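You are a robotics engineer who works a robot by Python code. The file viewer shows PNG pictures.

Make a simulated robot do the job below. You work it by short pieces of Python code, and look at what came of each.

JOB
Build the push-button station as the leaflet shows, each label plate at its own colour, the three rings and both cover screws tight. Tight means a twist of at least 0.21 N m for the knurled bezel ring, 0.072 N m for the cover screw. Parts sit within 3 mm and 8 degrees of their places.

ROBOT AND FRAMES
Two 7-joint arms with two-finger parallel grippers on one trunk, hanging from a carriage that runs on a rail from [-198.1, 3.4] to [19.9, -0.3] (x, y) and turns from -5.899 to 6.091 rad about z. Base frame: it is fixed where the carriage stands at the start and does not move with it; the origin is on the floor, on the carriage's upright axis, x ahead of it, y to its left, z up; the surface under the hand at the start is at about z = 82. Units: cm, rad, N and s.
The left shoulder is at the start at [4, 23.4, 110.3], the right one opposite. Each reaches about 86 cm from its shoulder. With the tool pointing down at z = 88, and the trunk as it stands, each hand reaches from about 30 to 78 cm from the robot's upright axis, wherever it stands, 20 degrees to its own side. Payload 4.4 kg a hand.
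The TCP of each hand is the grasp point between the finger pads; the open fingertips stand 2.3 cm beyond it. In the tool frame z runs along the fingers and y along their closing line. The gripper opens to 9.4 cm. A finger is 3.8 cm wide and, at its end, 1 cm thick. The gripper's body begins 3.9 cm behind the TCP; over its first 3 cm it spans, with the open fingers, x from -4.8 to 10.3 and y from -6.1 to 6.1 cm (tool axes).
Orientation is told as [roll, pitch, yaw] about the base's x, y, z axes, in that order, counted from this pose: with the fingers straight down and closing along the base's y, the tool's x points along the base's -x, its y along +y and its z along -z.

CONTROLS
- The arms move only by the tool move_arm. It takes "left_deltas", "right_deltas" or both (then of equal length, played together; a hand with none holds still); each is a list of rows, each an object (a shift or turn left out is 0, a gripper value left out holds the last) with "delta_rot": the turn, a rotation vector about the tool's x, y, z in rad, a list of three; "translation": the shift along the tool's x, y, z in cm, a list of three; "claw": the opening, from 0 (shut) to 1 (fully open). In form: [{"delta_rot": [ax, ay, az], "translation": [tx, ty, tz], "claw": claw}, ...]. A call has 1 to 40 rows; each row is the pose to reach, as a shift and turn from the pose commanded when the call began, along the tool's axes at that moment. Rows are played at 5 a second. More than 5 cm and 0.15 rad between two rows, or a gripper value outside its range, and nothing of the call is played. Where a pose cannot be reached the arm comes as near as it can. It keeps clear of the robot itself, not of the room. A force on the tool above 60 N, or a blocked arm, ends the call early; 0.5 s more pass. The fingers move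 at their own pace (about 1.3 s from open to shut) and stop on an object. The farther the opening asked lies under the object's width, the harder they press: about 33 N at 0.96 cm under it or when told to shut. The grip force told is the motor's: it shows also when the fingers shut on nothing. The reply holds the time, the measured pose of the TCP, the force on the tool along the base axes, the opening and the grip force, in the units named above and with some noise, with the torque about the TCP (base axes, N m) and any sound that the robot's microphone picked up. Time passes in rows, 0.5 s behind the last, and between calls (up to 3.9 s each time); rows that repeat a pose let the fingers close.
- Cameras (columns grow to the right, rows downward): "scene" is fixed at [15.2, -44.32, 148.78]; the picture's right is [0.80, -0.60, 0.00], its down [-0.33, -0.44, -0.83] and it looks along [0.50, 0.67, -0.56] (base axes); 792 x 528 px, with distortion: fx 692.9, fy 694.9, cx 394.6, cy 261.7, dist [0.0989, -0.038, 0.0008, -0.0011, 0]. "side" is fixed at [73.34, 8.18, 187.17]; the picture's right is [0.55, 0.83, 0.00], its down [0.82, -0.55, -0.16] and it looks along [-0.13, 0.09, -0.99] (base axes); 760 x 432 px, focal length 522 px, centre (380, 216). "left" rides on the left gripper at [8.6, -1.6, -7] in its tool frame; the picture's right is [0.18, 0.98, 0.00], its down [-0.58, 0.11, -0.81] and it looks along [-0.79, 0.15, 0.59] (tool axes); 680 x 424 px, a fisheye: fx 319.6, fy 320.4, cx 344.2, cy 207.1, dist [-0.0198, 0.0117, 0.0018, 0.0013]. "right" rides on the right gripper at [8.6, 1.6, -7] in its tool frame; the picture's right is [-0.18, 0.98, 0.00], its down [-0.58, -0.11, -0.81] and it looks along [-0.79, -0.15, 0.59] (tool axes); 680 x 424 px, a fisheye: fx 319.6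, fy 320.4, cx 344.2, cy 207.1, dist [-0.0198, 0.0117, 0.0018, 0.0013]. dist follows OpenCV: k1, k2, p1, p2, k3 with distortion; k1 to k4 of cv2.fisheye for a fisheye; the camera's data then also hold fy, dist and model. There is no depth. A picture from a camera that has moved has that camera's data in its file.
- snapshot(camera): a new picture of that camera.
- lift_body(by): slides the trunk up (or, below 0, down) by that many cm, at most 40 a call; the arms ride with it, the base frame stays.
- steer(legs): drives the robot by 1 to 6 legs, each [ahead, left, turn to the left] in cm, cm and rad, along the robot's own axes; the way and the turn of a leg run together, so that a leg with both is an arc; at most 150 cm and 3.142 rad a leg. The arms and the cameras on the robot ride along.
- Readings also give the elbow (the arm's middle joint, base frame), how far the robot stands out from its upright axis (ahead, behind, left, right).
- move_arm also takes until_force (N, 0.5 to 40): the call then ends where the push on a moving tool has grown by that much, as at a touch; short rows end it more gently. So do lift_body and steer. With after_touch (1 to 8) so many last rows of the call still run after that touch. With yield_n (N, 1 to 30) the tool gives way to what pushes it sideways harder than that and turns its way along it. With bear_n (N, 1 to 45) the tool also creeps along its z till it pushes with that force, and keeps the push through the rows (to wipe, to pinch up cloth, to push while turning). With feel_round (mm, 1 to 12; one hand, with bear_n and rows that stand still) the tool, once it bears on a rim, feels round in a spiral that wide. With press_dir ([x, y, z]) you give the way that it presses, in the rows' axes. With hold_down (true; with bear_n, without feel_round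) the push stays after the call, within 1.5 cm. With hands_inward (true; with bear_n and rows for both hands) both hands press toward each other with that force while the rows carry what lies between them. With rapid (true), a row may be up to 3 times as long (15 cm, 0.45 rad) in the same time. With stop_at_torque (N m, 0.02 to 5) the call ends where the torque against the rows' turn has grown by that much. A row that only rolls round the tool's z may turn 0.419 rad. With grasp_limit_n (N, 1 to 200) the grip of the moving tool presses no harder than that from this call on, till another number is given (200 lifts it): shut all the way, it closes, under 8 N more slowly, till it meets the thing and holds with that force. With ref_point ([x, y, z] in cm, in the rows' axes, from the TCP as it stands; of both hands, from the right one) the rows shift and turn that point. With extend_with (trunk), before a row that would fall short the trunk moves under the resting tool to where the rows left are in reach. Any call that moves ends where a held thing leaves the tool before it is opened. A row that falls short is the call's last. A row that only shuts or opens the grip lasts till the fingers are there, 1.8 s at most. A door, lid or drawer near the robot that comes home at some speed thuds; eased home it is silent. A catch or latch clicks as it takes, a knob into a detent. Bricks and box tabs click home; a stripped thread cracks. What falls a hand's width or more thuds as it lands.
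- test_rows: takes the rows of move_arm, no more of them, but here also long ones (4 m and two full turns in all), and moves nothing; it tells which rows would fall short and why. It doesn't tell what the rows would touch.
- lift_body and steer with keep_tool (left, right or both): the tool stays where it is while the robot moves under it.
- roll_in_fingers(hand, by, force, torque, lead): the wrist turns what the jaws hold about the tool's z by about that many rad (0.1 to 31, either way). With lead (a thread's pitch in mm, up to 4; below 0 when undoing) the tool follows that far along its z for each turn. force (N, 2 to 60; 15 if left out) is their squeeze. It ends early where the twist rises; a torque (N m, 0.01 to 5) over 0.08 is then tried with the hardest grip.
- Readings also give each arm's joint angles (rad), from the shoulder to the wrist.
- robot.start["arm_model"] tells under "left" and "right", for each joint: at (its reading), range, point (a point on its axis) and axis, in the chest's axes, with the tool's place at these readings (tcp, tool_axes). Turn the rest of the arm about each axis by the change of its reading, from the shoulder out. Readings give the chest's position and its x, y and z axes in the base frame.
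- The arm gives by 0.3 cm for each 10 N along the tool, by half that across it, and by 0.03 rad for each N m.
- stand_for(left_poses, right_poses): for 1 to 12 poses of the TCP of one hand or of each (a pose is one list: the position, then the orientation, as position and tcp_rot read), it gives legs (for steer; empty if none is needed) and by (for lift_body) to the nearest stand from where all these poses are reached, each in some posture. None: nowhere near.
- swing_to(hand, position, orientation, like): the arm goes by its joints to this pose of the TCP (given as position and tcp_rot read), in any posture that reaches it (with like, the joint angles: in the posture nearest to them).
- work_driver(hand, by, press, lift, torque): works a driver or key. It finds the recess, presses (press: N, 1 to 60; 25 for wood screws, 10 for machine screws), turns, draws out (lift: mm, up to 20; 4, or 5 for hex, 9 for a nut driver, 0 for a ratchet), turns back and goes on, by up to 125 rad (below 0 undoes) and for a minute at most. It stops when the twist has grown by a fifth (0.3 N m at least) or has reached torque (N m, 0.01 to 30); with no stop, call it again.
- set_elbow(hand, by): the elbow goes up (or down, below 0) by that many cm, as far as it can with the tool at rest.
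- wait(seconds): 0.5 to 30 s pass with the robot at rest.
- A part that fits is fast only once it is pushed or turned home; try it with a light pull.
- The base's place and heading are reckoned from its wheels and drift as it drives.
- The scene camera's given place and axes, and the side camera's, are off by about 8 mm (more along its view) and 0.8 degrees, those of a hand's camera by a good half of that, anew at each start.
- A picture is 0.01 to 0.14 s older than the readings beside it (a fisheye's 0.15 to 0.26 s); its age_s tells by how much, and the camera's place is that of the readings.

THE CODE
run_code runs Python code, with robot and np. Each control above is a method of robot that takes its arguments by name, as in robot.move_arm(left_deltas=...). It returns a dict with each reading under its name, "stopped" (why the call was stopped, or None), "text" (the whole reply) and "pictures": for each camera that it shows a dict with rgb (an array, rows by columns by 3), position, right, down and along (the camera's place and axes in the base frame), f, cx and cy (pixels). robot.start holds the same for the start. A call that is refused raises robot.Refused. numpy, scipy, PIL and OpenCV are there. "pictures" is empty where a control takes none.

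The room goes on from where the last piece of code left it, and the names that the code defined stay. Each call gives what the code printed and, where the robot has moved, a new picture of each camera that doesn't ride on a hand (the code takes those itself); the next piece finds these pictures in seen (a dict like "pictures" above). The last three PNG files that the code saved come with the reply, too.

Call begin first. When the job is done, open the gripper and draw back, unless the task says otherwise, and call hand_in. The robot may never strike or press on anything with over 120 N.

Request:
begin()

```text
The code runs in /workdir/runs/start0.
t: 0.0
left_position: [53.79, 32.28, 117.53]
left_tcp_rot: [0.0, -0.001, 0.001]
left_wrist_force: [-0.1, 0.2, 0.4]
left_ft_torque: [0.01, 0.02, 0.0]
left_gripper_width: 9.39
left_grasp_force: 0.0
left_joint angles: [1.885, 0.838, -1.375, 1.492, -1.377, 2.011, -2.421]
left_elbow: [29.63, 49.42, 119.29]
right_position: [60.36, -14.6, 117.55]
right_tcp_rot: [-0.001, 0.0, 0.0]
right_wrist_force: [-0.7, 0.5, 0.1]
right_ft_torque: [0.02, 0.04, 0.0]
right_gripper_width: 9.4
right_grasp_force: 0.0
right_joint angles: [1.81, 0.38, -1.272, 1.182, -1.501, 2.011, -2.292]
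right_elbow: [38.38, -34.5, 119.79]
trunk travel left (down, up): [-40.0, 37.0]
robot x, y, heading: [-0.14, -0.19, -0.004]
stands out: [65.9, 9.4, 56.8, 42.7]
chest position: [-0.01, -0.01, 110.44]
chest axes: [[1.0, 0.0, 0.0], [0.0, 1.0, 0.0], [0.0, 0.0, 1.0]]
at 0 s; pictures: scene, side
```

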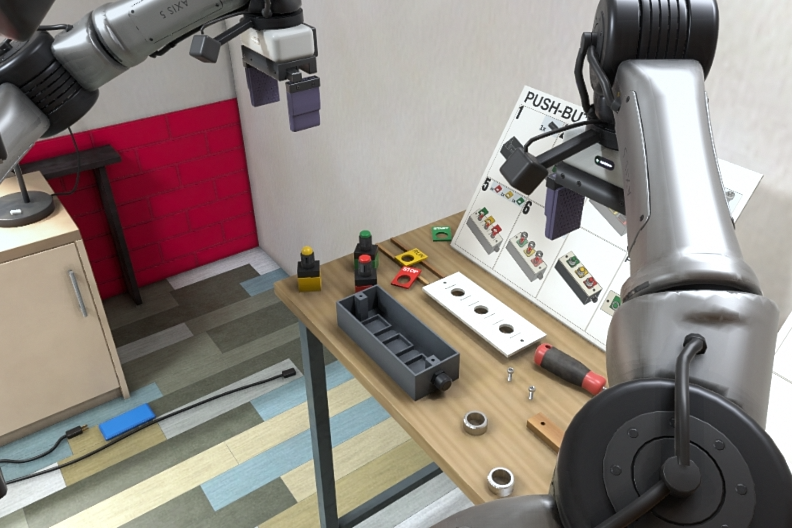

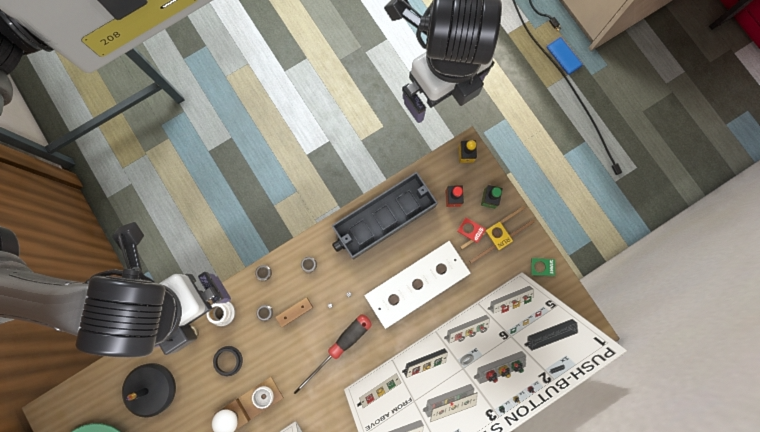

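```python
import numpy as np, cv2, json, os
from PIL import Image
print(robot.start.keys())
print(robot.start['arm_model'])
for k,v in robot.start['pictures'].items():
    print(k,{a:b for a,b in v.items() if a!='rgb'})
for c in ['left','right']:
    r=robot.snapshot(camera=c)
    print(r['text'])
    p=r['pictures'][c]
    print({a:b for a,b in p.items() if a!='rgb'})
    Image.fromarray(p['rgb']).save(f'{c}.png')
print(os.listdir('.'))
```

```text
dict_keys(['stopped', 'text', 't', 'left_position', 'left_tcp_rot', 'left_wrist_force', 'left_ft_torque', 'left_gripper_width', 'left_grasp_force', 'left_joint angles', 'left_elbow', 'right_position', 'right_tcp_rot', 'right_wrist_force', 'right_ft_torque', 'right_gripper_width', 'right_grasp_force', 'right_joint angles', 'right_elbow', 'trunk travel left (down, up)', 'robot x, y, heading', 'stands out', 'chest position', 'chest axes', 'pictures', 'arm_model'])
{'left': {'at': [1.88478, 0.83741, -1.3748, 1.49243, -1.37706, 2.00992, -2.42077], 'range': [[-1.15192, 2.96706], [-0.40143, 2.56563], [-2.56563, 2.56563], [0.03491, 2.51327], [-2.86234, 2.86234], [-2.00713, 2.00713], [-3.00197, 3.00197]], 'point': [[4.0, 16.14, 0.0], [4.0, 23.44, 0.0], [11.15, 31.78, 2.33], [29.82, 49.2, 9.03], [38.74, 45.47, 14.0], [53.81, 32.27, 23.42], [53.81, 32.27, 17.92]], 'axis': [[0.0, -1.0, 0.0], [-0.3089, 0.0, 0.9511], [-0.6366, -0.7429, -0.2068], [0.4406, -0.1304, -0.8882], [-0.6808, 0.5964, -0.4253], [0.659, 0.7521, -0.0003], [0.0001, 0.0003, 1.0]], 'slides': [False, False, False, False, False, False, False], 'tcp': [53.81, 32.26, 7.22], 'tool_axes': [[-1.0, -0.0013, 0.0001], [-0.0013, 1.0, -0.0003], [-0.0001, -0.0003, -1.0]]}, 'right': {'at': [1.80973, 0.38101, -1.27252, 1.18159, -1.50116, 2.00992, -2.29179], 'range': [[-1.15192, 2.96706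], [-0.40143, 2.56563], [-2.56563, 2.56563], [0.03491, 2.51327], [-2.86234, 2.86234], [-2.00713, 2.00713], [-3.00197, 3.00197]], 'point': [[4.0, -16.14, 0.0], [4.0, -23.43, 0.0], [14.13, -27.61, 2.47], [38.64, -34.59, 9.38], [47.14, -29.64, 14.01], [60.37, -14.59, 23.43], [60.37, -14.59, 17.93]], 'axis': [[0.0, -1.0, 0.0], [0.2366, 0.0, -0.9716], [0.9019, -0.3719, 0.2196], [-0.3323, -0.2728, 0.9028], [0.5974, 0.6798, 0.4253], [-0.7512, 0.6601, 0.0], [0.0001, 0.0002, -1.0]], 'slides': [False, False, False, False, False, False, False], 'tcp': [60.37, -14.59, 7.23], 'tool_axes': [[-1.0, -0.0001, -0.0001], [-0.0001, 1.0, 0.0002], [0.0001, 0.0002, -1.0]]}}
scene {'position': array([ 15.2 , -44.32, 148.78]), 'right': array([ 0.8005, -0.5993,  0.    ]), 'down': array([-0.3327, -0.4445, -0.8317]), 'along': array([ 0.4985,  0.6658, -0.5552]), 'f': 692.9, 'cx': 394.6, 'cy': 261.7, 'fy': 694.9, 'dist': array([ 0.0989, -0.038 ,  0.0008, -0.0011,  0.    ]), 'model': 'radial', 'age_s': 0.036}
right {'position': array([ 51.88, -12.99, 124.61]), 'right': array([ 1.842e-01,  9.829e-01, -5.000e-04]), 'down': array([ 0.5821, -0.1086,  0.8057]), 'along': array([ 0.792 , -0.1488, -0.5923]), 'f': 319.6, 'cx': 344.2, 'cy': 207.1, 'fy': 320.4, 'dist': array([-0.0198,  0.0117,  0.0018,  0.0013]), 'model': 'fisheye', 'age_s': 0.21}
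left {'position': array([ 45.28,  30.6 , 124.59]), 'right': array([-1.857e-01,  9.826e-01,  1.000e-04]), 'down': array([0.5813, 0.1097, 0.8063]), 'along': array([ 0.7923,  0.1498, -0.5915]), 'f': 319.6, 'cx': 344.2, 'cy': 207.1, 'fy': 320.4, 'dist': array([-0.0198,  0.0117,  0.0018,  0.0013]), 'model': 'fisheye', 'age_s': 0.229}
side {'position': array([ 73.34,   8.18, 187.17]), 'right': array([0.554 , 0.8325, 0.    ]), 'down': array([ 0.8222, -0.5471, -0.157 ]), 'along': array([-0.1307,  0.087 , -0.9876]), 'f': 522.2, 'cx': 380.0, 'cy': 216.0, 'age_s': 0.041}
taken
{'position': array([ 45.28,  30.6 , 124.59]), 'right': array([-1.857e-01,  9.826e-01,  1.000e-04]), 'down': array([0.5813, 0.1097, 0.8063]), 'along': array([ 0.7923,  0.1498, -0.5915]), 'f': 319.6, 'cx': 344.2, 'cy': 207.1, 'fy': 320.4, 'dist': array([-0.0198,  0.0117,  0.0018,  0.0013]), 'model': 'fisheye', 'age_s': 0.229}
taken
{'position': array([ 51.88, -12.99, 124.61]), 'right': array([ 1.842e-01,  9.829e-01, -5.000e-04]), 'down': array([ 0.5821, -0.1086,  0.8057]), 'along': array([ 0.792 , -0.1488, -0.5923]), 'f': 319.6, 'cx': 344.2, 'cy': 207.1, 'fy': 320.4, 'dist': array([-0.0198,  0.0117,  0.0018,  0.0013]), 'model': 'fisheye', 'age_s': 0.21}
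['now.json', '.link', '.new', '.mark', '.shown', 'printed.txt', 'left.png', 'pics', 'right.png']
at 0 s; pictures: left.png, right.png
```

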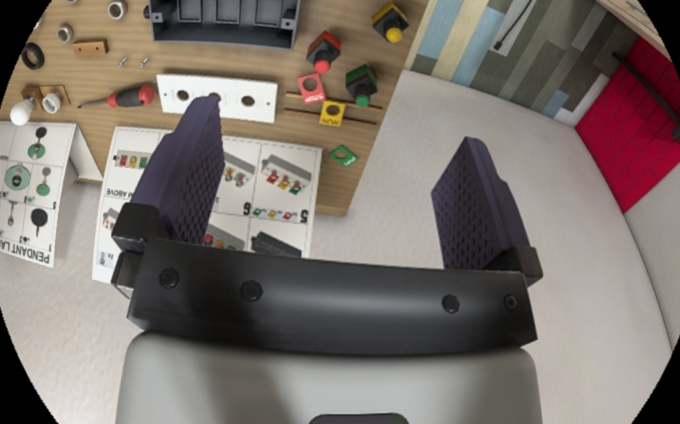

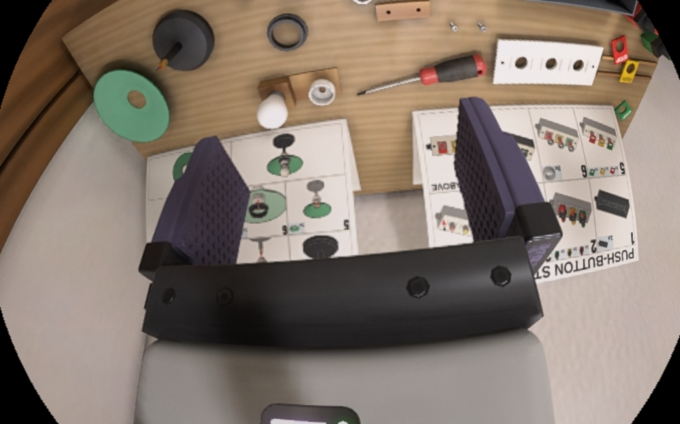

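```python
from scipy.spatial.transform import Rotation as Rot
from scipy.optimize import least_squares
np.set_printoptions(precision=3,suppress=True,linewidth=160)
R0=np.diag([-1.,1,-1])
def rpy2R(rpy): return Rot.from_euler('xyz',rpy).as_matrix()@R0
def R2rpy(R): return Rot.from_matrix(R@R0.T).as_euler('xyz')
def ray(p,uv):
    uv=np.array(uv,float).reshape(-1,1,2)
    K=np.array([[p['f'],0,p['cx']],[0,p.get('fy',p['f']),p['cy']],[0,0,1]])
    if p.get('model')=='fisheye':
        xd=(uv[:,0,0]-K[0,2])/K[0,0]; yd=(uv[:,0,1]-K[1,2])/K[1,1]
        td=np.hypot(xd,yd); k=p['dist']; t=td.copy()
        for i in range(12):
            t=t-(t*(1+k[0]*t**2+k[1]*t**4+k[2]*t**6+k[3]*t**8)-td)/(1+3*k[0]*t**2+5*k[1]*t**4+7*k[2]*t**6+9*k[3]*t**8)
        s=np.sin(t)/np.maximum(td,1e-9)
        d=np.stack([xd*s,yd*s,np.cos(t)],1)
    else:
        n=cv2.undistortPoints(uv,K,p.get('dist',np.zeros(5))).reshape(-1,2)
        d=np.c_[n,np.ones(len(n))]
    M=np.stack([p['right'],p['down'],p['along']],1)
    d=d@M.T
    return d/np.linalg.norm(d,axis=1,keepdims=True)
def proj(p,X):
    X=np.array(X,float).reshape(-1,3)
    M=np.stack([p['right'],p['down'],p['along']],1)
    c=(X-p['position'])@M
    fy=p.get('fy',p['f'])
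    if p.get('model')=='fisheye':
        r=np.hypot(c[:,0],c[:,1]); t=np.arctan2(r,c[:,2]); k=p['dist']
        td=t*(1+k[0]*t**2+k[1]*t**4+k[2]*t**6+k[3]*t**8)
        s=td/np.maximum(r,1e-9)
        return np.stack([c[:,0]*s*p['f']+p['cx'],c[:,1]*s*fy+p['cy']],1)
    K=np.array([[p['f'],0,p['cx']],[0,fy,p['cy']],[0,0,1]])
    return cv2.projectPoints(c,np.zeros(3),np.zeros(3),K,p.get('dist',np.zeros(5)))[0].reshape(-1,2)
def onz(p,uv,z):
    d=ray(p,uv); t=(z-p['position'][2])/d[:,2]
    return p['position']+d*t[:,None]
def tri(obs):
    A=np.zeros((3,3));b=np.zeros(3)
    for p,uv in obs:
        d=ray(p,uv)[0]; P=np.eye(3)-np.outer(d,d); A+=P; b+=P@p['position']
    X=np.linalg.solve(A,b)
    return X,[np.round(proj(p,X)[0]-uv,1) for p,uv in obs]
def crop(p,box,s=4,name='c.png',grid=0):
    im=p['rgb'] if isinstance(p,dict) else p
    x0,y0,x1,y1=box
    c=cv2.resize(im[y0:y1,x0:x1],None,fx=s,fy=s,interpolation=cv2.INTER_CUBIC)
    if grid:
        for x in range((x0//grid+1)*grid,x1,grid):
            X=int((x-x0+.5)*s); cv2.line(c,(X,0),(X,8),(255,255,0),1); cv2.putText(c,str(x),(X+2,18),0,.4,(255,255,0),1)
        for y in range((y0//grid+1)*grid,y1,grid):
            Y=int((y-y0+.5)*s); cv2.line(c,(0,Y),(8,Y),(255,255,0),1); cv2.putText(c,str(y),(10,Y+4),0,.4,(255,255,0),1)
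    if name: Image.fromarray(c).save(name)
    return c
S0=robot.start['pictures']
sc,sd=S0['scene'],S0['side']
pts={'hole1':((457,292),(441,269)),'hole2':((480,310),(417,284)),'hole3':((506,328),(393,299)),
'yel':((307,250),(470,145)),'red':((364,258),(457,191)),'grn':((365,234),(495,192)),
'start':((441,236),(540,267)),'run':((408,258),(497,233)),'stop':((404,280),(468,228)),
'ring1':((475,418),(309,263)),'ring2':((501,477),(263,272)),'leafBL':((451,246),(524,272)),'leafTL':((524,86),(626,349)),'corner':((275,283),(474,127))}
for k,(a,b) in pts.items(): print(k,*tri([(sc,a),(sd,b)]))
crop(sd,(230,120,640,432),3,'a.png',20)
crop(sc,(270,180,640,510),3,'b.png',20)
```

```text
hole1 [75.566 20.927 84.162] [array([-4. , -0.7]), array([-0.7,  3.2])]
hole2 [75.352 15.363 84.127] [array([-4. , -0.6]), array([-0.7,  3.1])]
hole3 [75.193  9.77  84.366] [array([-4.7, -0.7]), array([-0.9,  3.5])]
yel [59.026 38.505 89.456] [array([-4.3, -1.3]), array([-0.5,  3.7])]
red [65.012 31.255 89.353] [array([-4.1, -1.1]), array([-0.6,  3.5])]
grn [69.229 37.148 89.318] [array([-4.2, -1.1]), array([-0.6,  3.8])]
start [86.352 37.795 82.257] [array([-4.2, -0.8]), array([-0.8,  3.8])]
run [76.004 34.337 83.384] [array([-4.5, -1. ]), array([-0.7,  3.9])]
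stop [71.963 30.204 82.825] [array([-4.7, -1. ]), array([-0.7,  3.9])]
ring1 [60.15  -0.111 83.665] [array([-5.3, -0.9]), array([-0.9,  3.3])]
ring2 [56.534 -8.577 83.578] [array([-5.1, -0.9]), array([-0.9,  2.9])]
leafBL [85.54  34.387 82.179] [array([-5.5, -1. ]), array([-1. ,  4.9])]
leafTL [ 99.791  33.729 108.442] [array([-3.9, -0.3]), array([-0.8,  4.4])]
corner [55.243 43.792 81.732] [array([-5. , -1.6]), array([-0.5,  4.1])]
at 0 s; pictures: a.png, b.png
```

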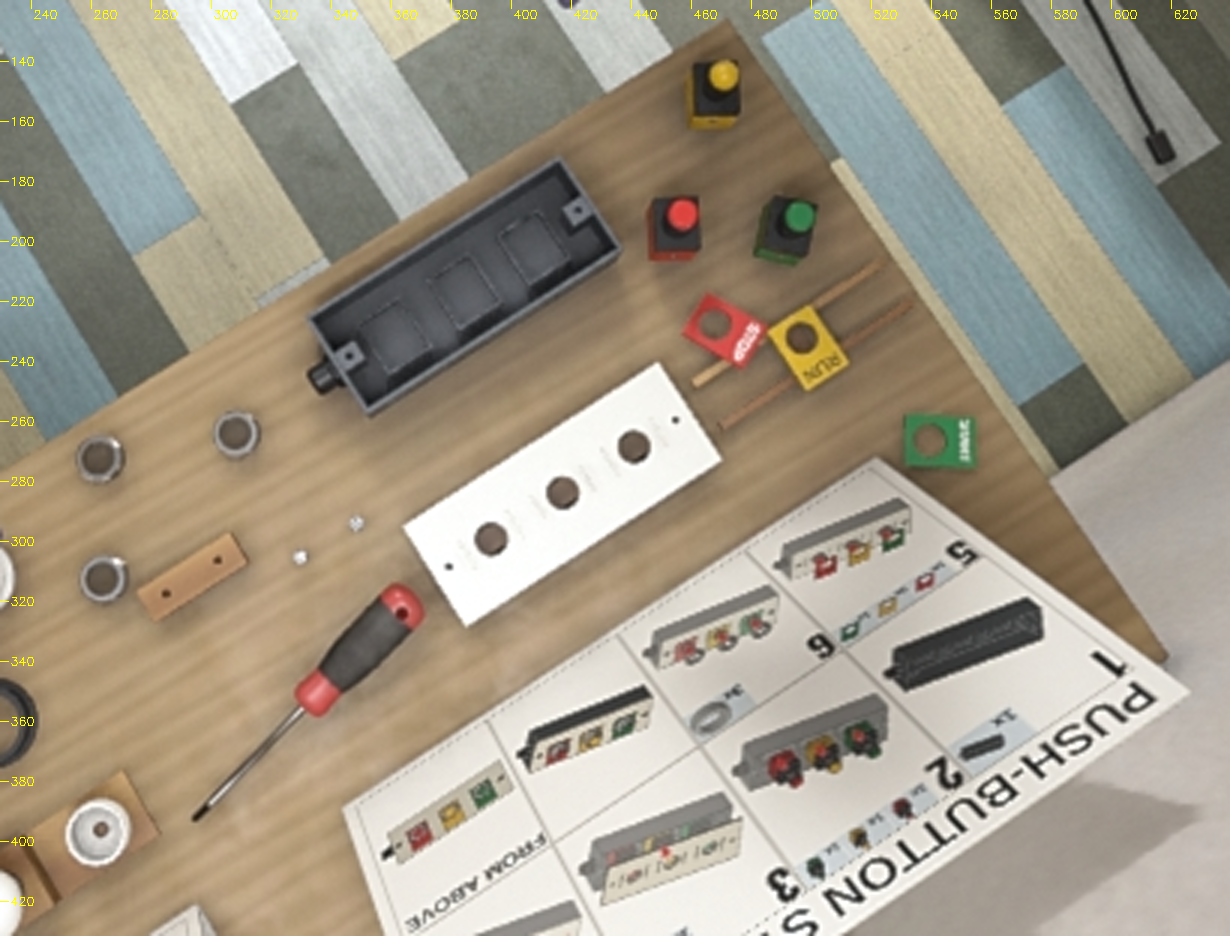

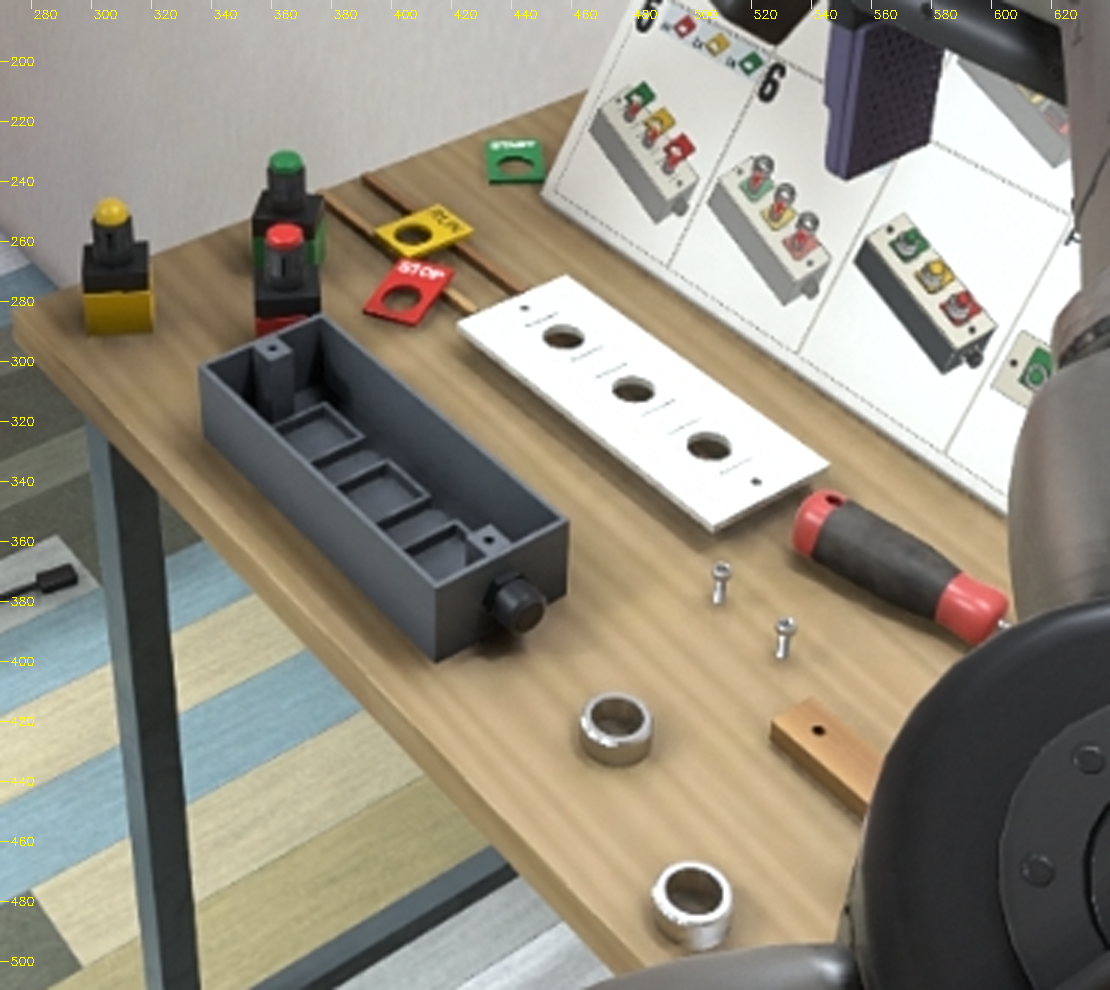

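```python
ST={'last':robot.start}
def upd(r):
    if 'left_position' in r: ST['last']=r
    return r
def pose(h,r=None):
    r=r or ST['last']
    return np.array(r[h+'_position'],float),rpy2R(r[h+'_tcp_rot'])
def brief(r,h):
    print(f"t={r.get('t')} {h} p={r[h+'_position']} rot={r[h+'_tcp_rot']} F={r[h+'_wrist_force']} T={r[h+'_ft_torque']} w={r[h+'_gripper_width']} g={r[h+'_grasp_force']} stop={r['stopped']}")
def mkrows(p0,Ra,way,claw=None,step=3.0,rstep=0.12,hold=0):
    rows=[];pp,RR=p0,Ra
    for (p1,R1) in way:
        p1=np.array(p1,float); R1=RR if R1 is None else R1
        rv=Rot.from_matrix(RR.T@R1).as_rotvec()
        n=int(max(1,np.ceil(np.linalg.norm(p1-pp)/step),np.ceil(np.linalg.norm(rv)/rstep)))
        for i in range(1,n+1):
            f=i/n; p=pp+(p1-pp)*f; R=RR@Rot.from_rotvec(rv*f).as_matrix()
            row={'translation':[float(v) for v in Ra.T@(p-p0)],'delta_rot':[float(v) for v in Rot.from_matrix(Ra.T@R).as_rotvec()]}
            if claw is not None: row['claw']=float(claw)
            rows.append(row)
        pp,RR=p1,R1
    rows+= [dict(rows[-1]) for _ in range(hold)]
    return rows
def go(h,p,R=None,claw=None,step=3.0,rstep=0.12,hold=0,via=(),quiet=False,**kw):
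    p0,Ra=pose(h)
    rows=mkrows(p0,Ra,list(via)+[(p,R)],claw,step,rstep,hold)
    r=upd(robot.move_arm(**{h+'_deltas':rows},**kw))
    if not quiet: brief(r,h)
    return r
def test(h,p,R=None,via=()):
    p0,Ra=pose(h)
    rows=mkrows(p0,Ra,list(via)+[(p,R)],None,10,0.4)
    r=robot.test_rows(**{h+'_deltas':rows}); print(r['text']); return r
PICS={}
def snap(c,key=None,save=None):
    r=robot.snapshot(camera=c); p=r['pictures'][c]
    p['tool']=pose(c) if c in('left','right') else None
    if key: PICS[key]=p
    if save: Image.fromarray(p['rgb']).save(save)
    return p
Rl=rpy2R([0,-0.45,-0.15])
print(Rl)
test('left',[76,22,106],Rl)
r=robot.wait(seconds=0.5); print(r['text']); print(r['left_position'],r['left_tcp_rot'])
```

```text
[[-0.89   0.149  0.43 ]
 [ 0.135  0.989 -0.065]
 [-0.435  0.    -0.9  ]]
every row is in reach
t: 0.5
left_position: [53.79, 32.28, 117.53]
left_tcp_rot: [0.0, -0.001, 0.001]
left_wrist_force: [0.2, 0.3, 0.0]
left_mean force: [0.11, -0.29, -0.33]
left_ft_torque: [-0.02, -0.01, -0.03]
left_gripper_width: 9.39
left_grasp_force: 0.0
left_joint angles: [1.885, 0.838, -1.375, 1.492, -1.377, 2.011, -2.421]
left_elbow: [29.63, 49.42, 119.29]
right_position: [60.36, -14.6, 117.54]
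right_tcp_rot: [-0.001, 0.0, 0.0]
right_wrist_force: [0.2, 0.2, -0.5]
right_mean force: [-0.05, 0.17, -0.01]
right_ft_torque: [-0.02, 0.0, 0.04]
right_gripper_width: 9.4
right_grasp_force: 0.2
right_joint angles: [1.81, 0.38, -1.272, 1.182, -1.501, 2.011, -2.292]
right_elbow: [38.38, -34.5, 119.79]
trunk travel left (down, up): [-40.0, 37.0]
robot x, y, heading: [-0.14, -0.19, -0.004]
stands out: [65.9, 9.4, 56.8, 42.7]
chest position: [-0.01, -0.01, 110.44]
chest axes: [[1.0, 0.0, 0.0], [0.0, 1.0, 0.0], [0.0, 0.0, 1.0]]
[53.79, 32.28, 117.53] [0.0, -0.001, 0.001]
at 1 s; pictures: scene, side
```

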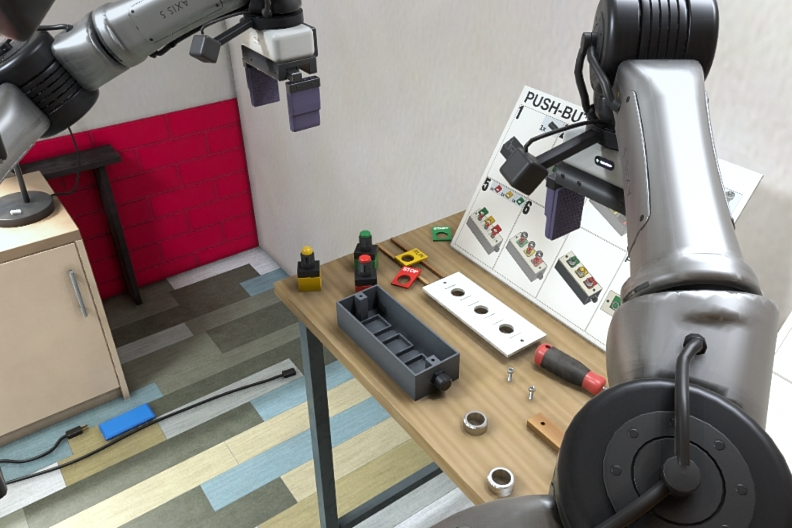

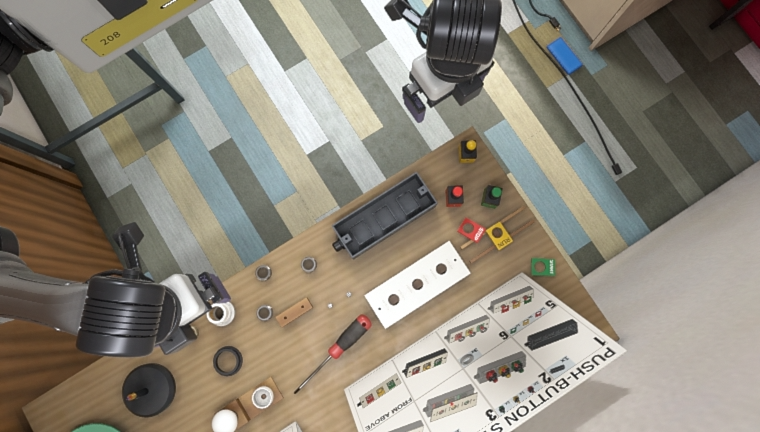

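```python
go('left',[80,22,108],Rl)
robot.wait(seconds=0.5)
p=snap('left','L1')
im=cv2.resize(p['rgb'][::-1,::-1],None,fx=2,fy=2,interpolation=cv2.INTER_CUBIC); Image.fromarray(im).save('a.png')
```

```text
t=3.1 left p=[79.25, 22.59, 108.34] rot=[-0.004, -0.44, -0.133] F=[-0.5, 0.2, -0.4] T=[-0.02, 0.01, 0.03] w=9.39 g=0.1 stop=None
at 4 s; pictures: scene, side, a.png
```

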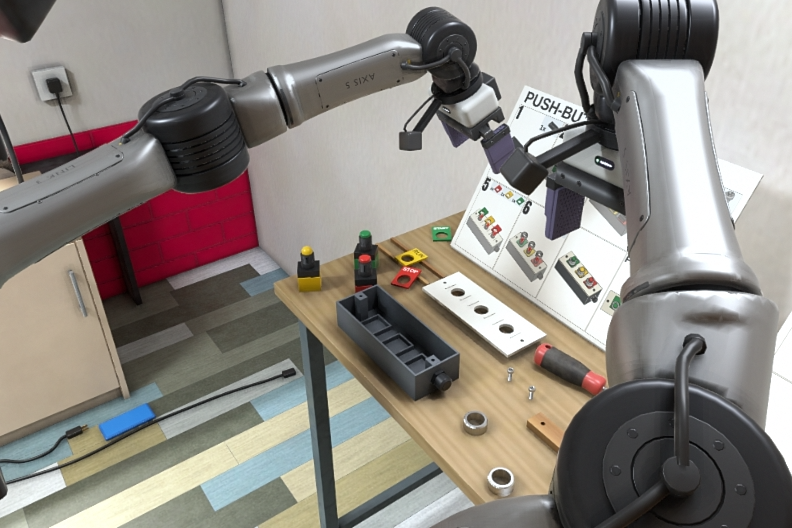

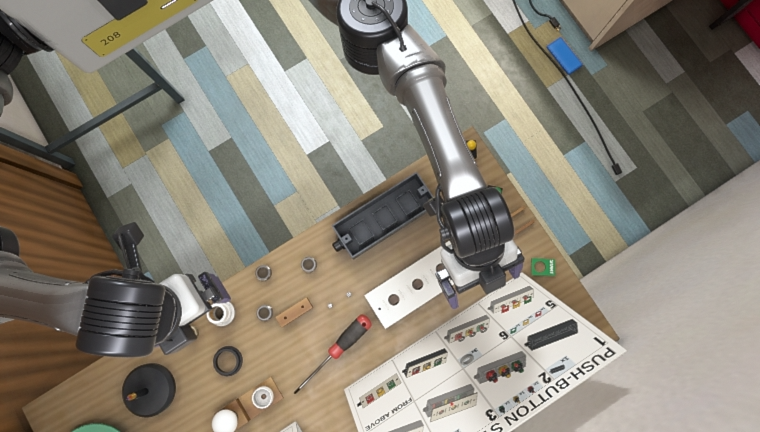

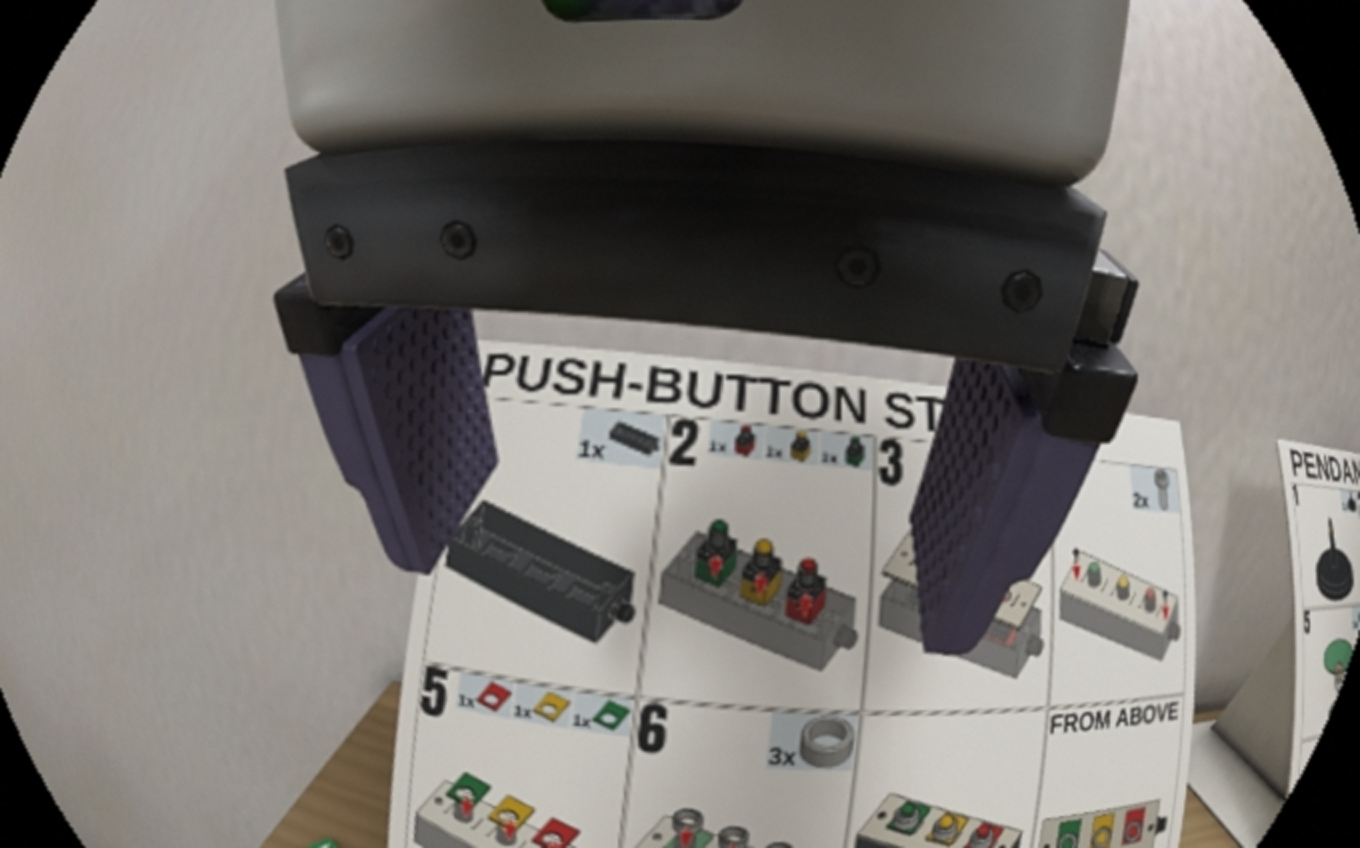

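```python
def settle(h=None,s=0.5):
    r=upd(robot.wait(seconds=s))
    if h: brief(r,h)
    return r
def go(h,p,R=None,claw=None,step=3.0,rstep=0.12,hold=2,via=(),quiet=False,**kw):
    p0,Ra=pose(h)
    rows=mkrows(p0,Ra,list(via)+[(p,R)],claw,step,rstep,hold)
    r=upd(robot.move_arm(**{h+'_deltas':rows},**kw))
    if not quiet: brief(r,h)
    return r
def big(p,name,s=2,flip=True):
    im=p['rgb'][::-1,::-1] if flip else p['rgb']
    Image.fromarray(cv2.resize(im,None,fx=s,fy=s,interpolation=cv2.INTER_CUBIC)).save(name)
settle('left')
# leaflet plane
A=np.array([85.54,34.39,82.2]); up=np.array([14.25,-0.6,26.26]); up/=np.linalg.norm(up); rt=np.array([0,-1.,0]); rt-=up*(rt@up); rt/=np.linalg.norm(rt)
def rect(p,u0,u1,v0,v1,s,name):
    U,V=np.meshgrid(np.arange(u0,u1,1/s),np.arange(v1,v0,-1/s))
    X=A+U[...,None]*rt+V[...,None]*up
    uv=proj(p,X.reshape(-1,3)).reshape(*U.shape,2).astype(np.float32)
    im=cv2.remap(p['rgb'],uv[...,0],uv[...,1],cv2.INTER_CUBIC); Image.fromarray(im).save(name)
go('left',[84,6,103],Rl)
p=snap('left','L2'); big(p,'a.png')
go('left',[80.5,2,95],Rl)
p=snap('left','L3'); big(p,'b.png')
go('left',[80.5,22,95],Rl)
p=snap('left','L4'); big(p,'c.png')
```

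```text
t=4.1 left p=[79.25, 22.59, 108.32] rot=[-0.004, -0.44, -0.133] F=[0.7, -0.5, -0.1] T=[0.0, -0.04, 0.02] w=9.39 g=0.0 stop=None
t=5.0 left p=[79.59, 19.35, 107.14] rot=[0.003, -0.44, -0.139] F=[0.2, 0.4, 0.0] T=[-0.02, 0.01, 0.01] w=9.39 g=0.2 stop=None
t=6.5 left p=[80.01, 9.92, 100.32] rot=[-0.004, -0.451, -0.148] F=[-0.5, -0.4, -0.4] T=[-0.01, 0.01, -0.01] w=9.39 g=0.0 stop=None
t=8.3 left p=[80.22, 22.39, 95.05] rot=[-0.004, -0.451, -0.148] F=[0.4, 0.4, 0.1] T=[-0.01, 0.0, 0.01] w=9.39 g=0.0 stop=None
at 8 s; pictures: scene, side, a.png, b.png, c.png
```

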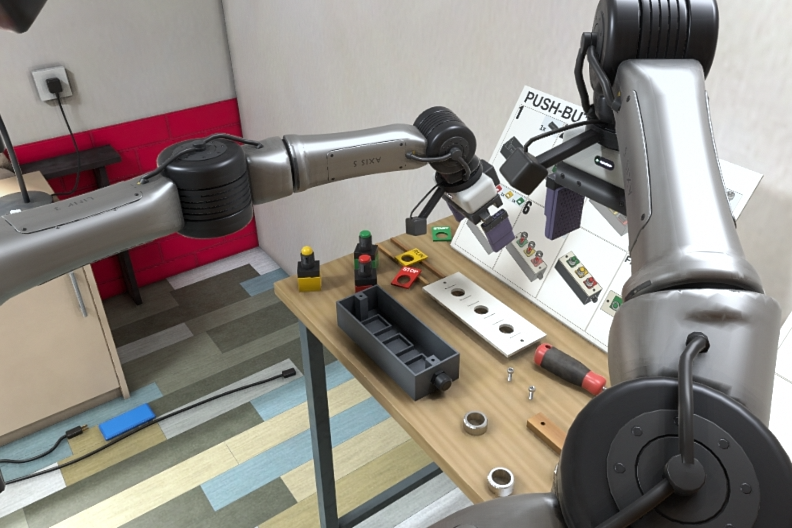

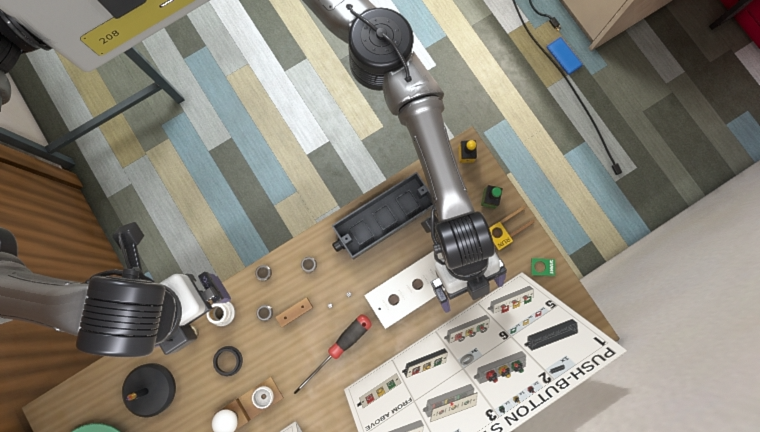

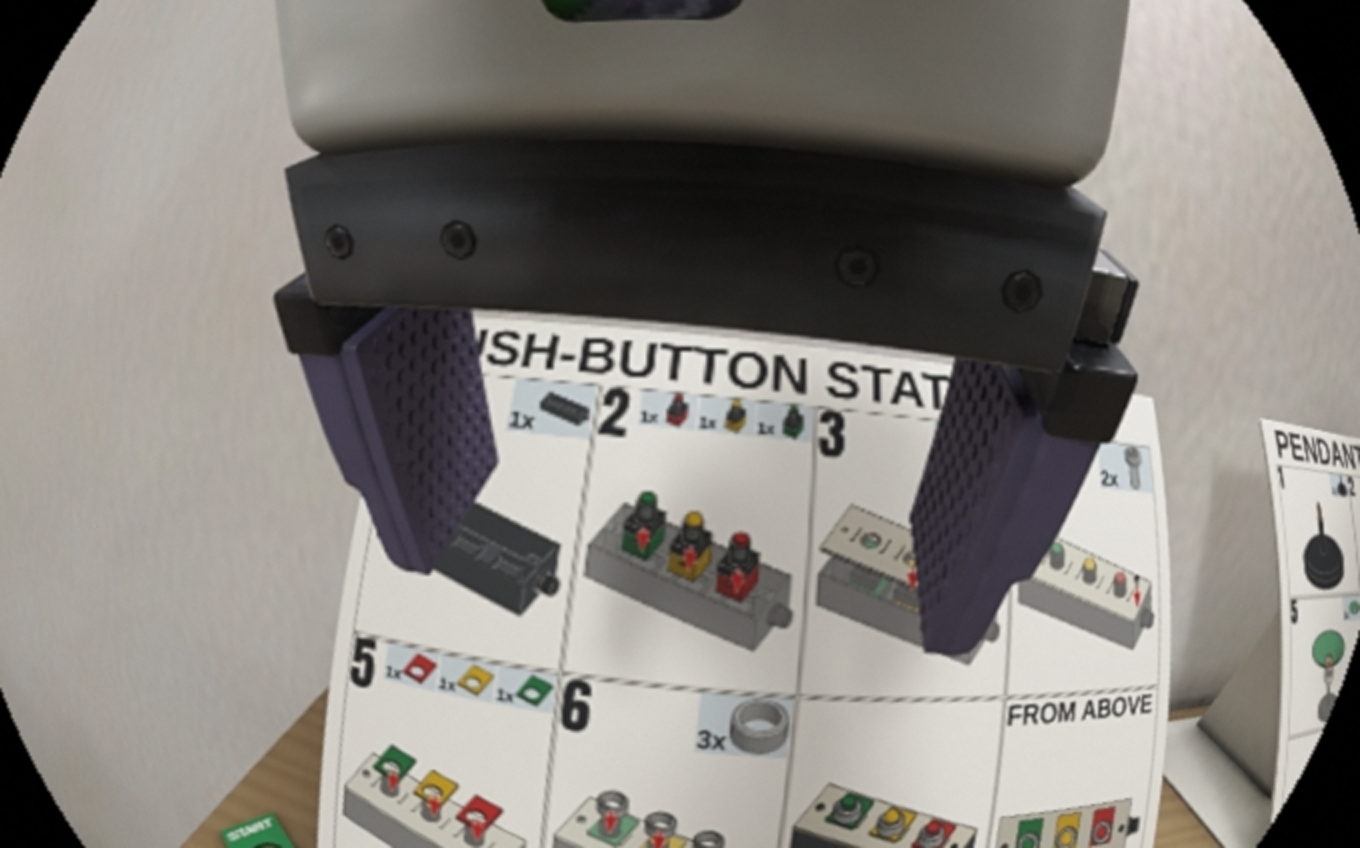

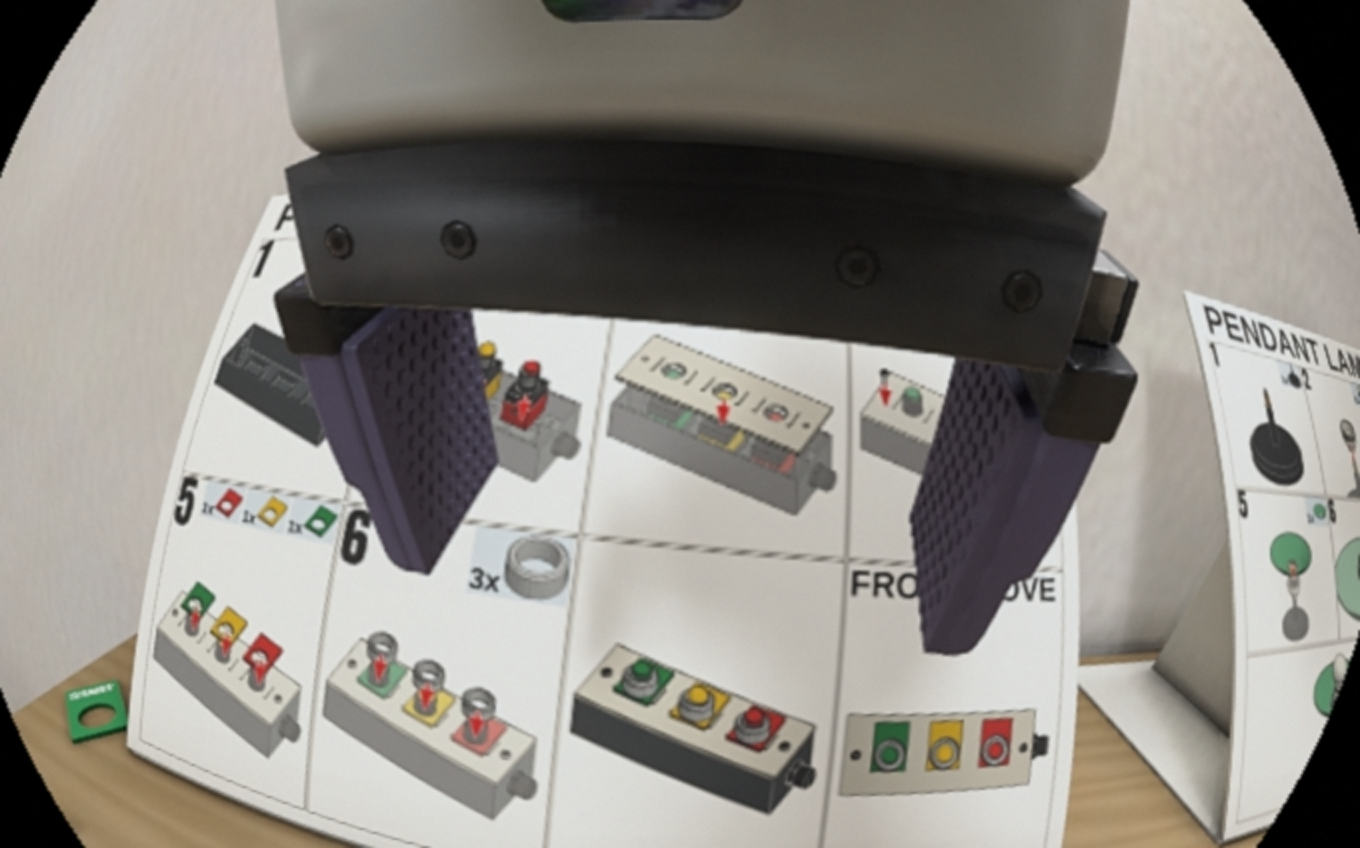

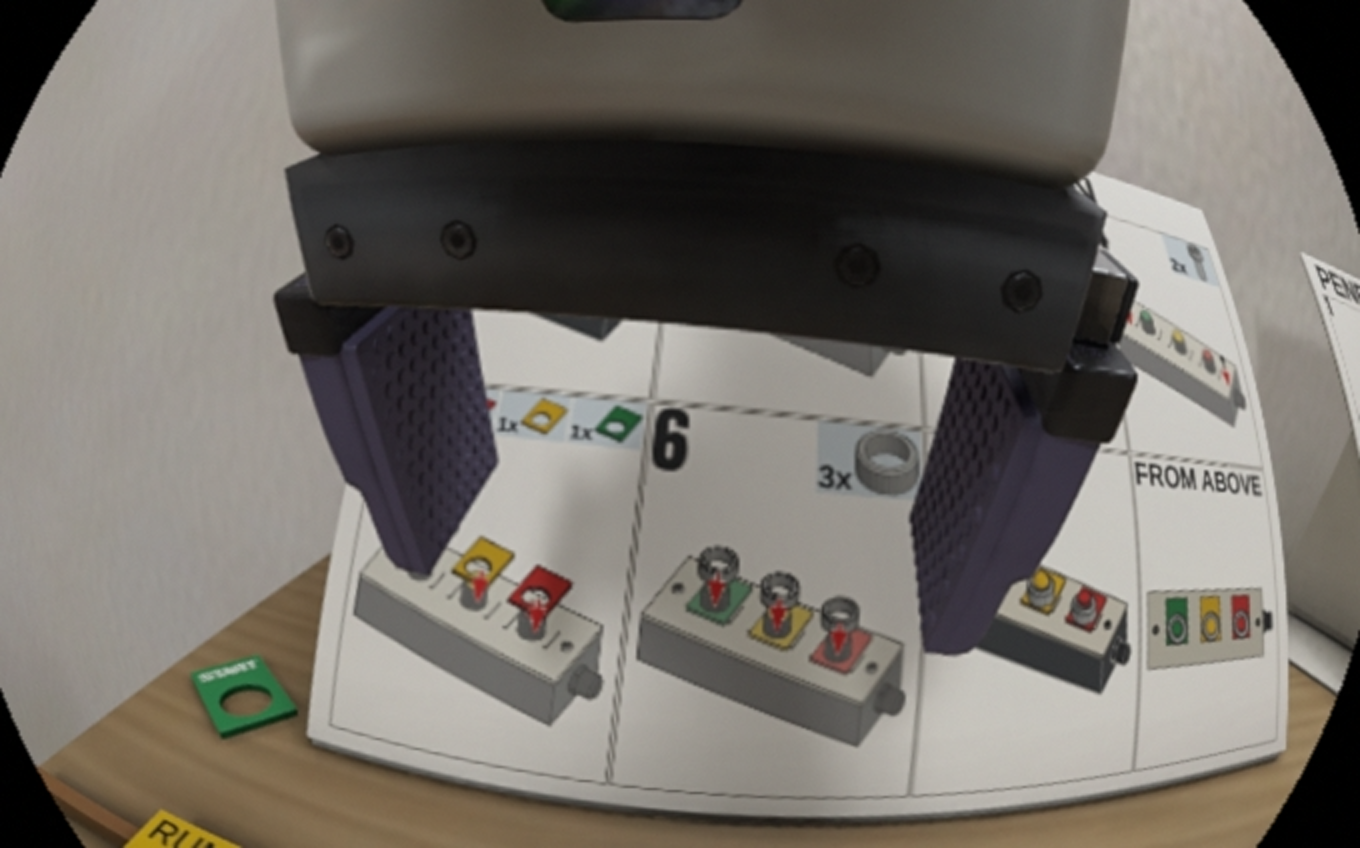

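```python
STD=('t:','left_','right_','trunk travel','robot x','stands out','chest ')
def extra(r):
    ex=[l for l in r['text'].split('\n') if not l.startswith(STD)]
    if ex: print('   >>',' | '.join(ex))
def brief(r,h):
    print(f"t={r.get('t')} {h} p={r[h+'_position']} rot={r[h+'_tcp_rot']} F={r[h+'_wrist_force']} T={r[h+'_ft_torque']} w={r[h+'_gripper_width']} g={r[h+'_grasp_force']}"+(f" mF={r[h+'_mean force']}" if h+'_mean force' in r else ''))
    extra(r)
go('left',[48,30,110],rpy2R([0,0,0]),via=[([72,24,106],rpy2R([0,-0.3,0]))])
go('right',[45,-25,110],rpy2R([0,0,0]))
print(robot.stand_for(left_poses=[[86.3,37.8,84.5,0,0,0],[59,38.5,90,0,0,0],[62,10,108,0,0,0],[57,-8,85,0,0,0]],right_poses=[[62,16,88,0,0,0],[62,25,108,0,0,0],[74,0,86,0,0,0],[57,-8,85,0,0,0]]))
```

```text
t=11.6 left p=[48.18, 29.57, 109.96] rot=[0.002, -0.005, 0.003] F=[0.2, 0.2, 0.4] T=[0.01, 0.02, 0.0] w=9.39 g=0.0 mF=[-0.47, -0.28, -0.2]
   >> left joints allow a turn about the tool's z of: [0.698, -5.236]
t=13.6 right p=[45.22, -24.96, 109.9] rot=[0.001, -0.001, 0.0] F=[-0.2, -0.4, 0.2] T=[-0.01, 0.0, 0.02] w=9.4 g=0.0 mF=[-0.56, -0.23, -0.71]
   >> right joints allow a turn about the tool's z of: [5.236, -0.873]
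{'stopped': None, 'text': 'legs: None\nby: None', 'legs': None, 'by': None, 'pictures': {}}
at 14 s; pictures: scene, side
```

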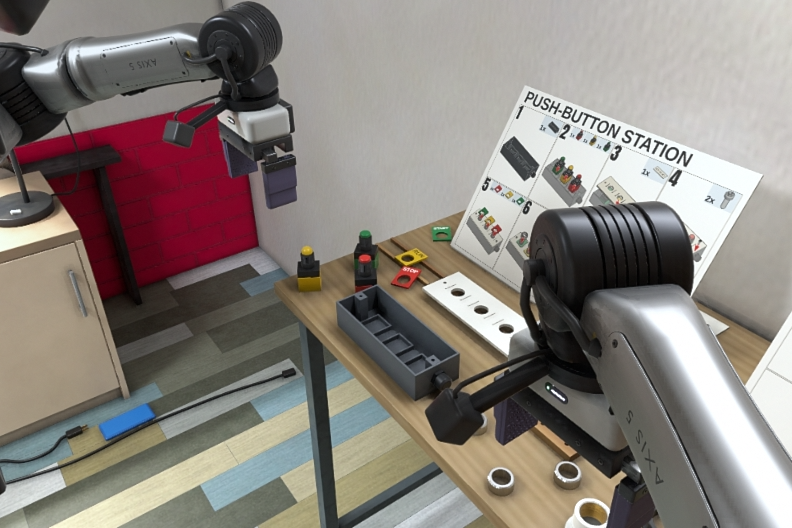

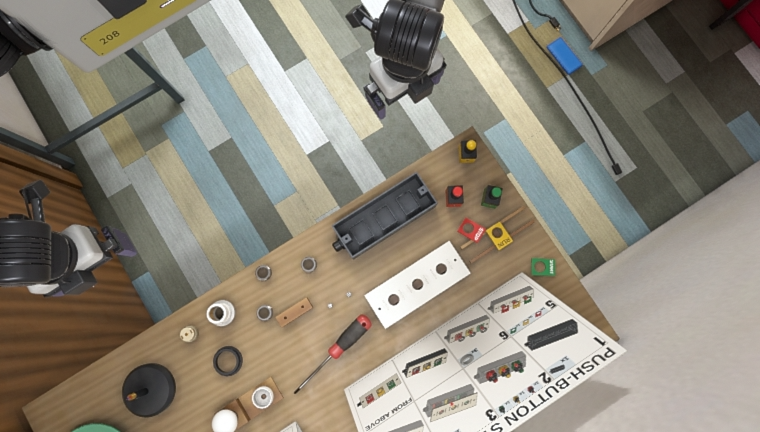

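```python
PICS['scene0']=seen['scene']; PICS['side0']=seen['side']
AM=robot.start['arm_model']
def fk(h,q):
    m=AM[h]; R=np.eye(3); t=np.zeros(3); pts=[]
    for i in range(7):
        a=np.array(m['axis'][i]); a=a/np.linalg.norm(a); c=np.array(m['point'][i])
        pts.append(R@c+t)
        Ri=Rot.from_rotvec(a*(q[i]-m['at'][i])).as_matrix()
        t=R@(c-Ri@c)+t; R=R@Ri
    return R@np.array(m['tcp'])+t, R@np.array(m['tool_axes']).T, pts
def chest(r=None):
    r=r or ST['last']; return np.array(r['chest position']),np.array(r['chest axes']).T
def ik(h,p,R,cp,cR,q0=None,n=6,marg=0.05):
    rg=np.array(AM[h]['range']); lo=rg[:,0]+marg; hi=rg[:,1]-marg
    pl=cR.T@(np.array(p,float)-cp); Rl=cR.T@R; best=None; rs=np.random.RandomState(0)
    for k in range(n):
        q=np.clip(np.array(q0 if q0 is not None else AM[h]['at'])+(rs.randn(7)*0.7 if k else 0),lo+1e-3,hi-1e-3)
        def f(q):
            a,b,_=fk(h,q); return np.r_[a-pl,20*Rot.from_matrix(b.T@Rl).as_rotvec()]
        s=least_squares(f,q,bounds=(lo,hi),max_nfev=40)
        e=np.linalg.norm(s.fun)
        if best is None or e<best[0]: best=(e,s.x)
        if e<0.05: break
    return best
r=ST['last']; cp,cR=chest()
for h in('left','right'):
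    a,b,_=fk(h,r[h+'_joint angles']); print(cp+cR@a,r[h+'_position'])
Ls=[[86.3,37.8,84.5],[59,38.5,90],[62,8,110],[62,26,110],[57,-8,85],[75,15,86],[62,17,86]]
Rs=[[62,16,88],[62,26,110],[62,8,110],[74,0,86],[57,-8,85],[62,26,92]]
for bx,hd,cz in[(17,0,110.4),(17,0.25,110.4),(17,0.25,118),(17,0.25,125)]:
    cp=np.array([bx,0,cz]); cR=Rot.from_euler('z',hd).as_matrix()
    print(bx,hd,cz,[round(ik('left',p,R0,cp,cR,n=2)[0],1) for p in Ls],[round(ik('right',p,R0,cp,cR,n=2)[0],1) for p in Rs])
```

```text
[ 48.157  29.494 109.905] [48.21, 29.59, 109.95]
[ 45.203 -24.886 109.8  ] [45.22, -24.96, 109.9]
17 0 110.4 [np.float64(0.1), np.float64(0.1), np.float64(0.0), np.float64(0.1), np.float64(0.0), np.float64(0.0), np.float64(0.0)] [np.float64(0.1), np.float64(1.8), np.float64(0.0), np.float64(0.1), np.float64(0.0), np.float64(1.3)]
17 0.25 110.4 [np.float64(3.6), np.float64(0.1), np.float64(0.0), np.float64(0.0), np.float64(0.3), np.float64(0.5), np.float64(0.0)] [np.float64(0.1), np.float64(0.0), np.float64(0.0), np.float64(0.2), np.float64(0.1), np.float64(0.1)]
17 0.25 118 [np.float64(4.8), np.float64(0.1), np.float64(0.0), np.float64(0.0), np.float64(0.3), np.float64(0.6), np.float64(0.0)] [np.float64(0.1), np.float64(0.1), np.float64(0.0), np.float64(0.1), np.float64(0.1), np.float64(0.2)]
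17 0.25 125 [np.float64(6.6), np.float64(0.3), np.float64(0.0), np.float64(0.1), np.float64(0.4), np.float64(1.1), np.float64(0.1)] [np.float64(0.2), np.float64(0.1), np.float64(0.0), np.float64(0.1), np.float64(0.0), np.float64(0.3)]
at 14 s; pictures: none, as the robot has not moved
```

```python
r=upd(robot.steer(legs=[[18.5,0,0],[0,0,0.1]])); print(r['text'])
r=settle(); 
```

```text
t: 15.9
left_position: [63.36, 33.88, 109.86]
left_tcp_rot: [0.004, -0.001, 0.106]
left_wrist_force: [-0.7, 0.3, 0.4]
left_ft_torque: [0.03, 0.01, 0.02]
left_gripper_width: 9.39
left_grasp_force: 0.0
left_joint angles: [1.862, 0.972, -1.508, 1.857, -1.325, 1.813, -2.218]
left_elbow: [39.54, 54.77, 117.65]
right_position: [65.89, -20.38, 109.75]
right_tcp_rot: [0.0, 0.0, 0.102]
right_wrist_force: [-0.1, -0.1, 0.0]
right_ft_torque: [-0.01, -0.01, 0.02]
right_gripper_width: 9.4
right_grasp_force: 0.1
right_joint angles: [1.958, 0.929, -1.607, 1.974, -1.248, 1.728, -2.073]
right_elbow: [50.55, -48.88, 119.94]
trunk travel left (down, up): [-40.3, 36.7]
robot x, y, heading: [18.62, -0.34, 0.101]
stands out: [53.5, 9.4, 59.8, 58.5]
chest position: [18.41, -0.37, 110.59]
chest axes: [[0.9948, 0.1016, -0.0001], [-0.1016, 0.9948, 0.0002], [0.0001, -0.0002, 1.0]]
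at 16 s; pictures: scene, side
```

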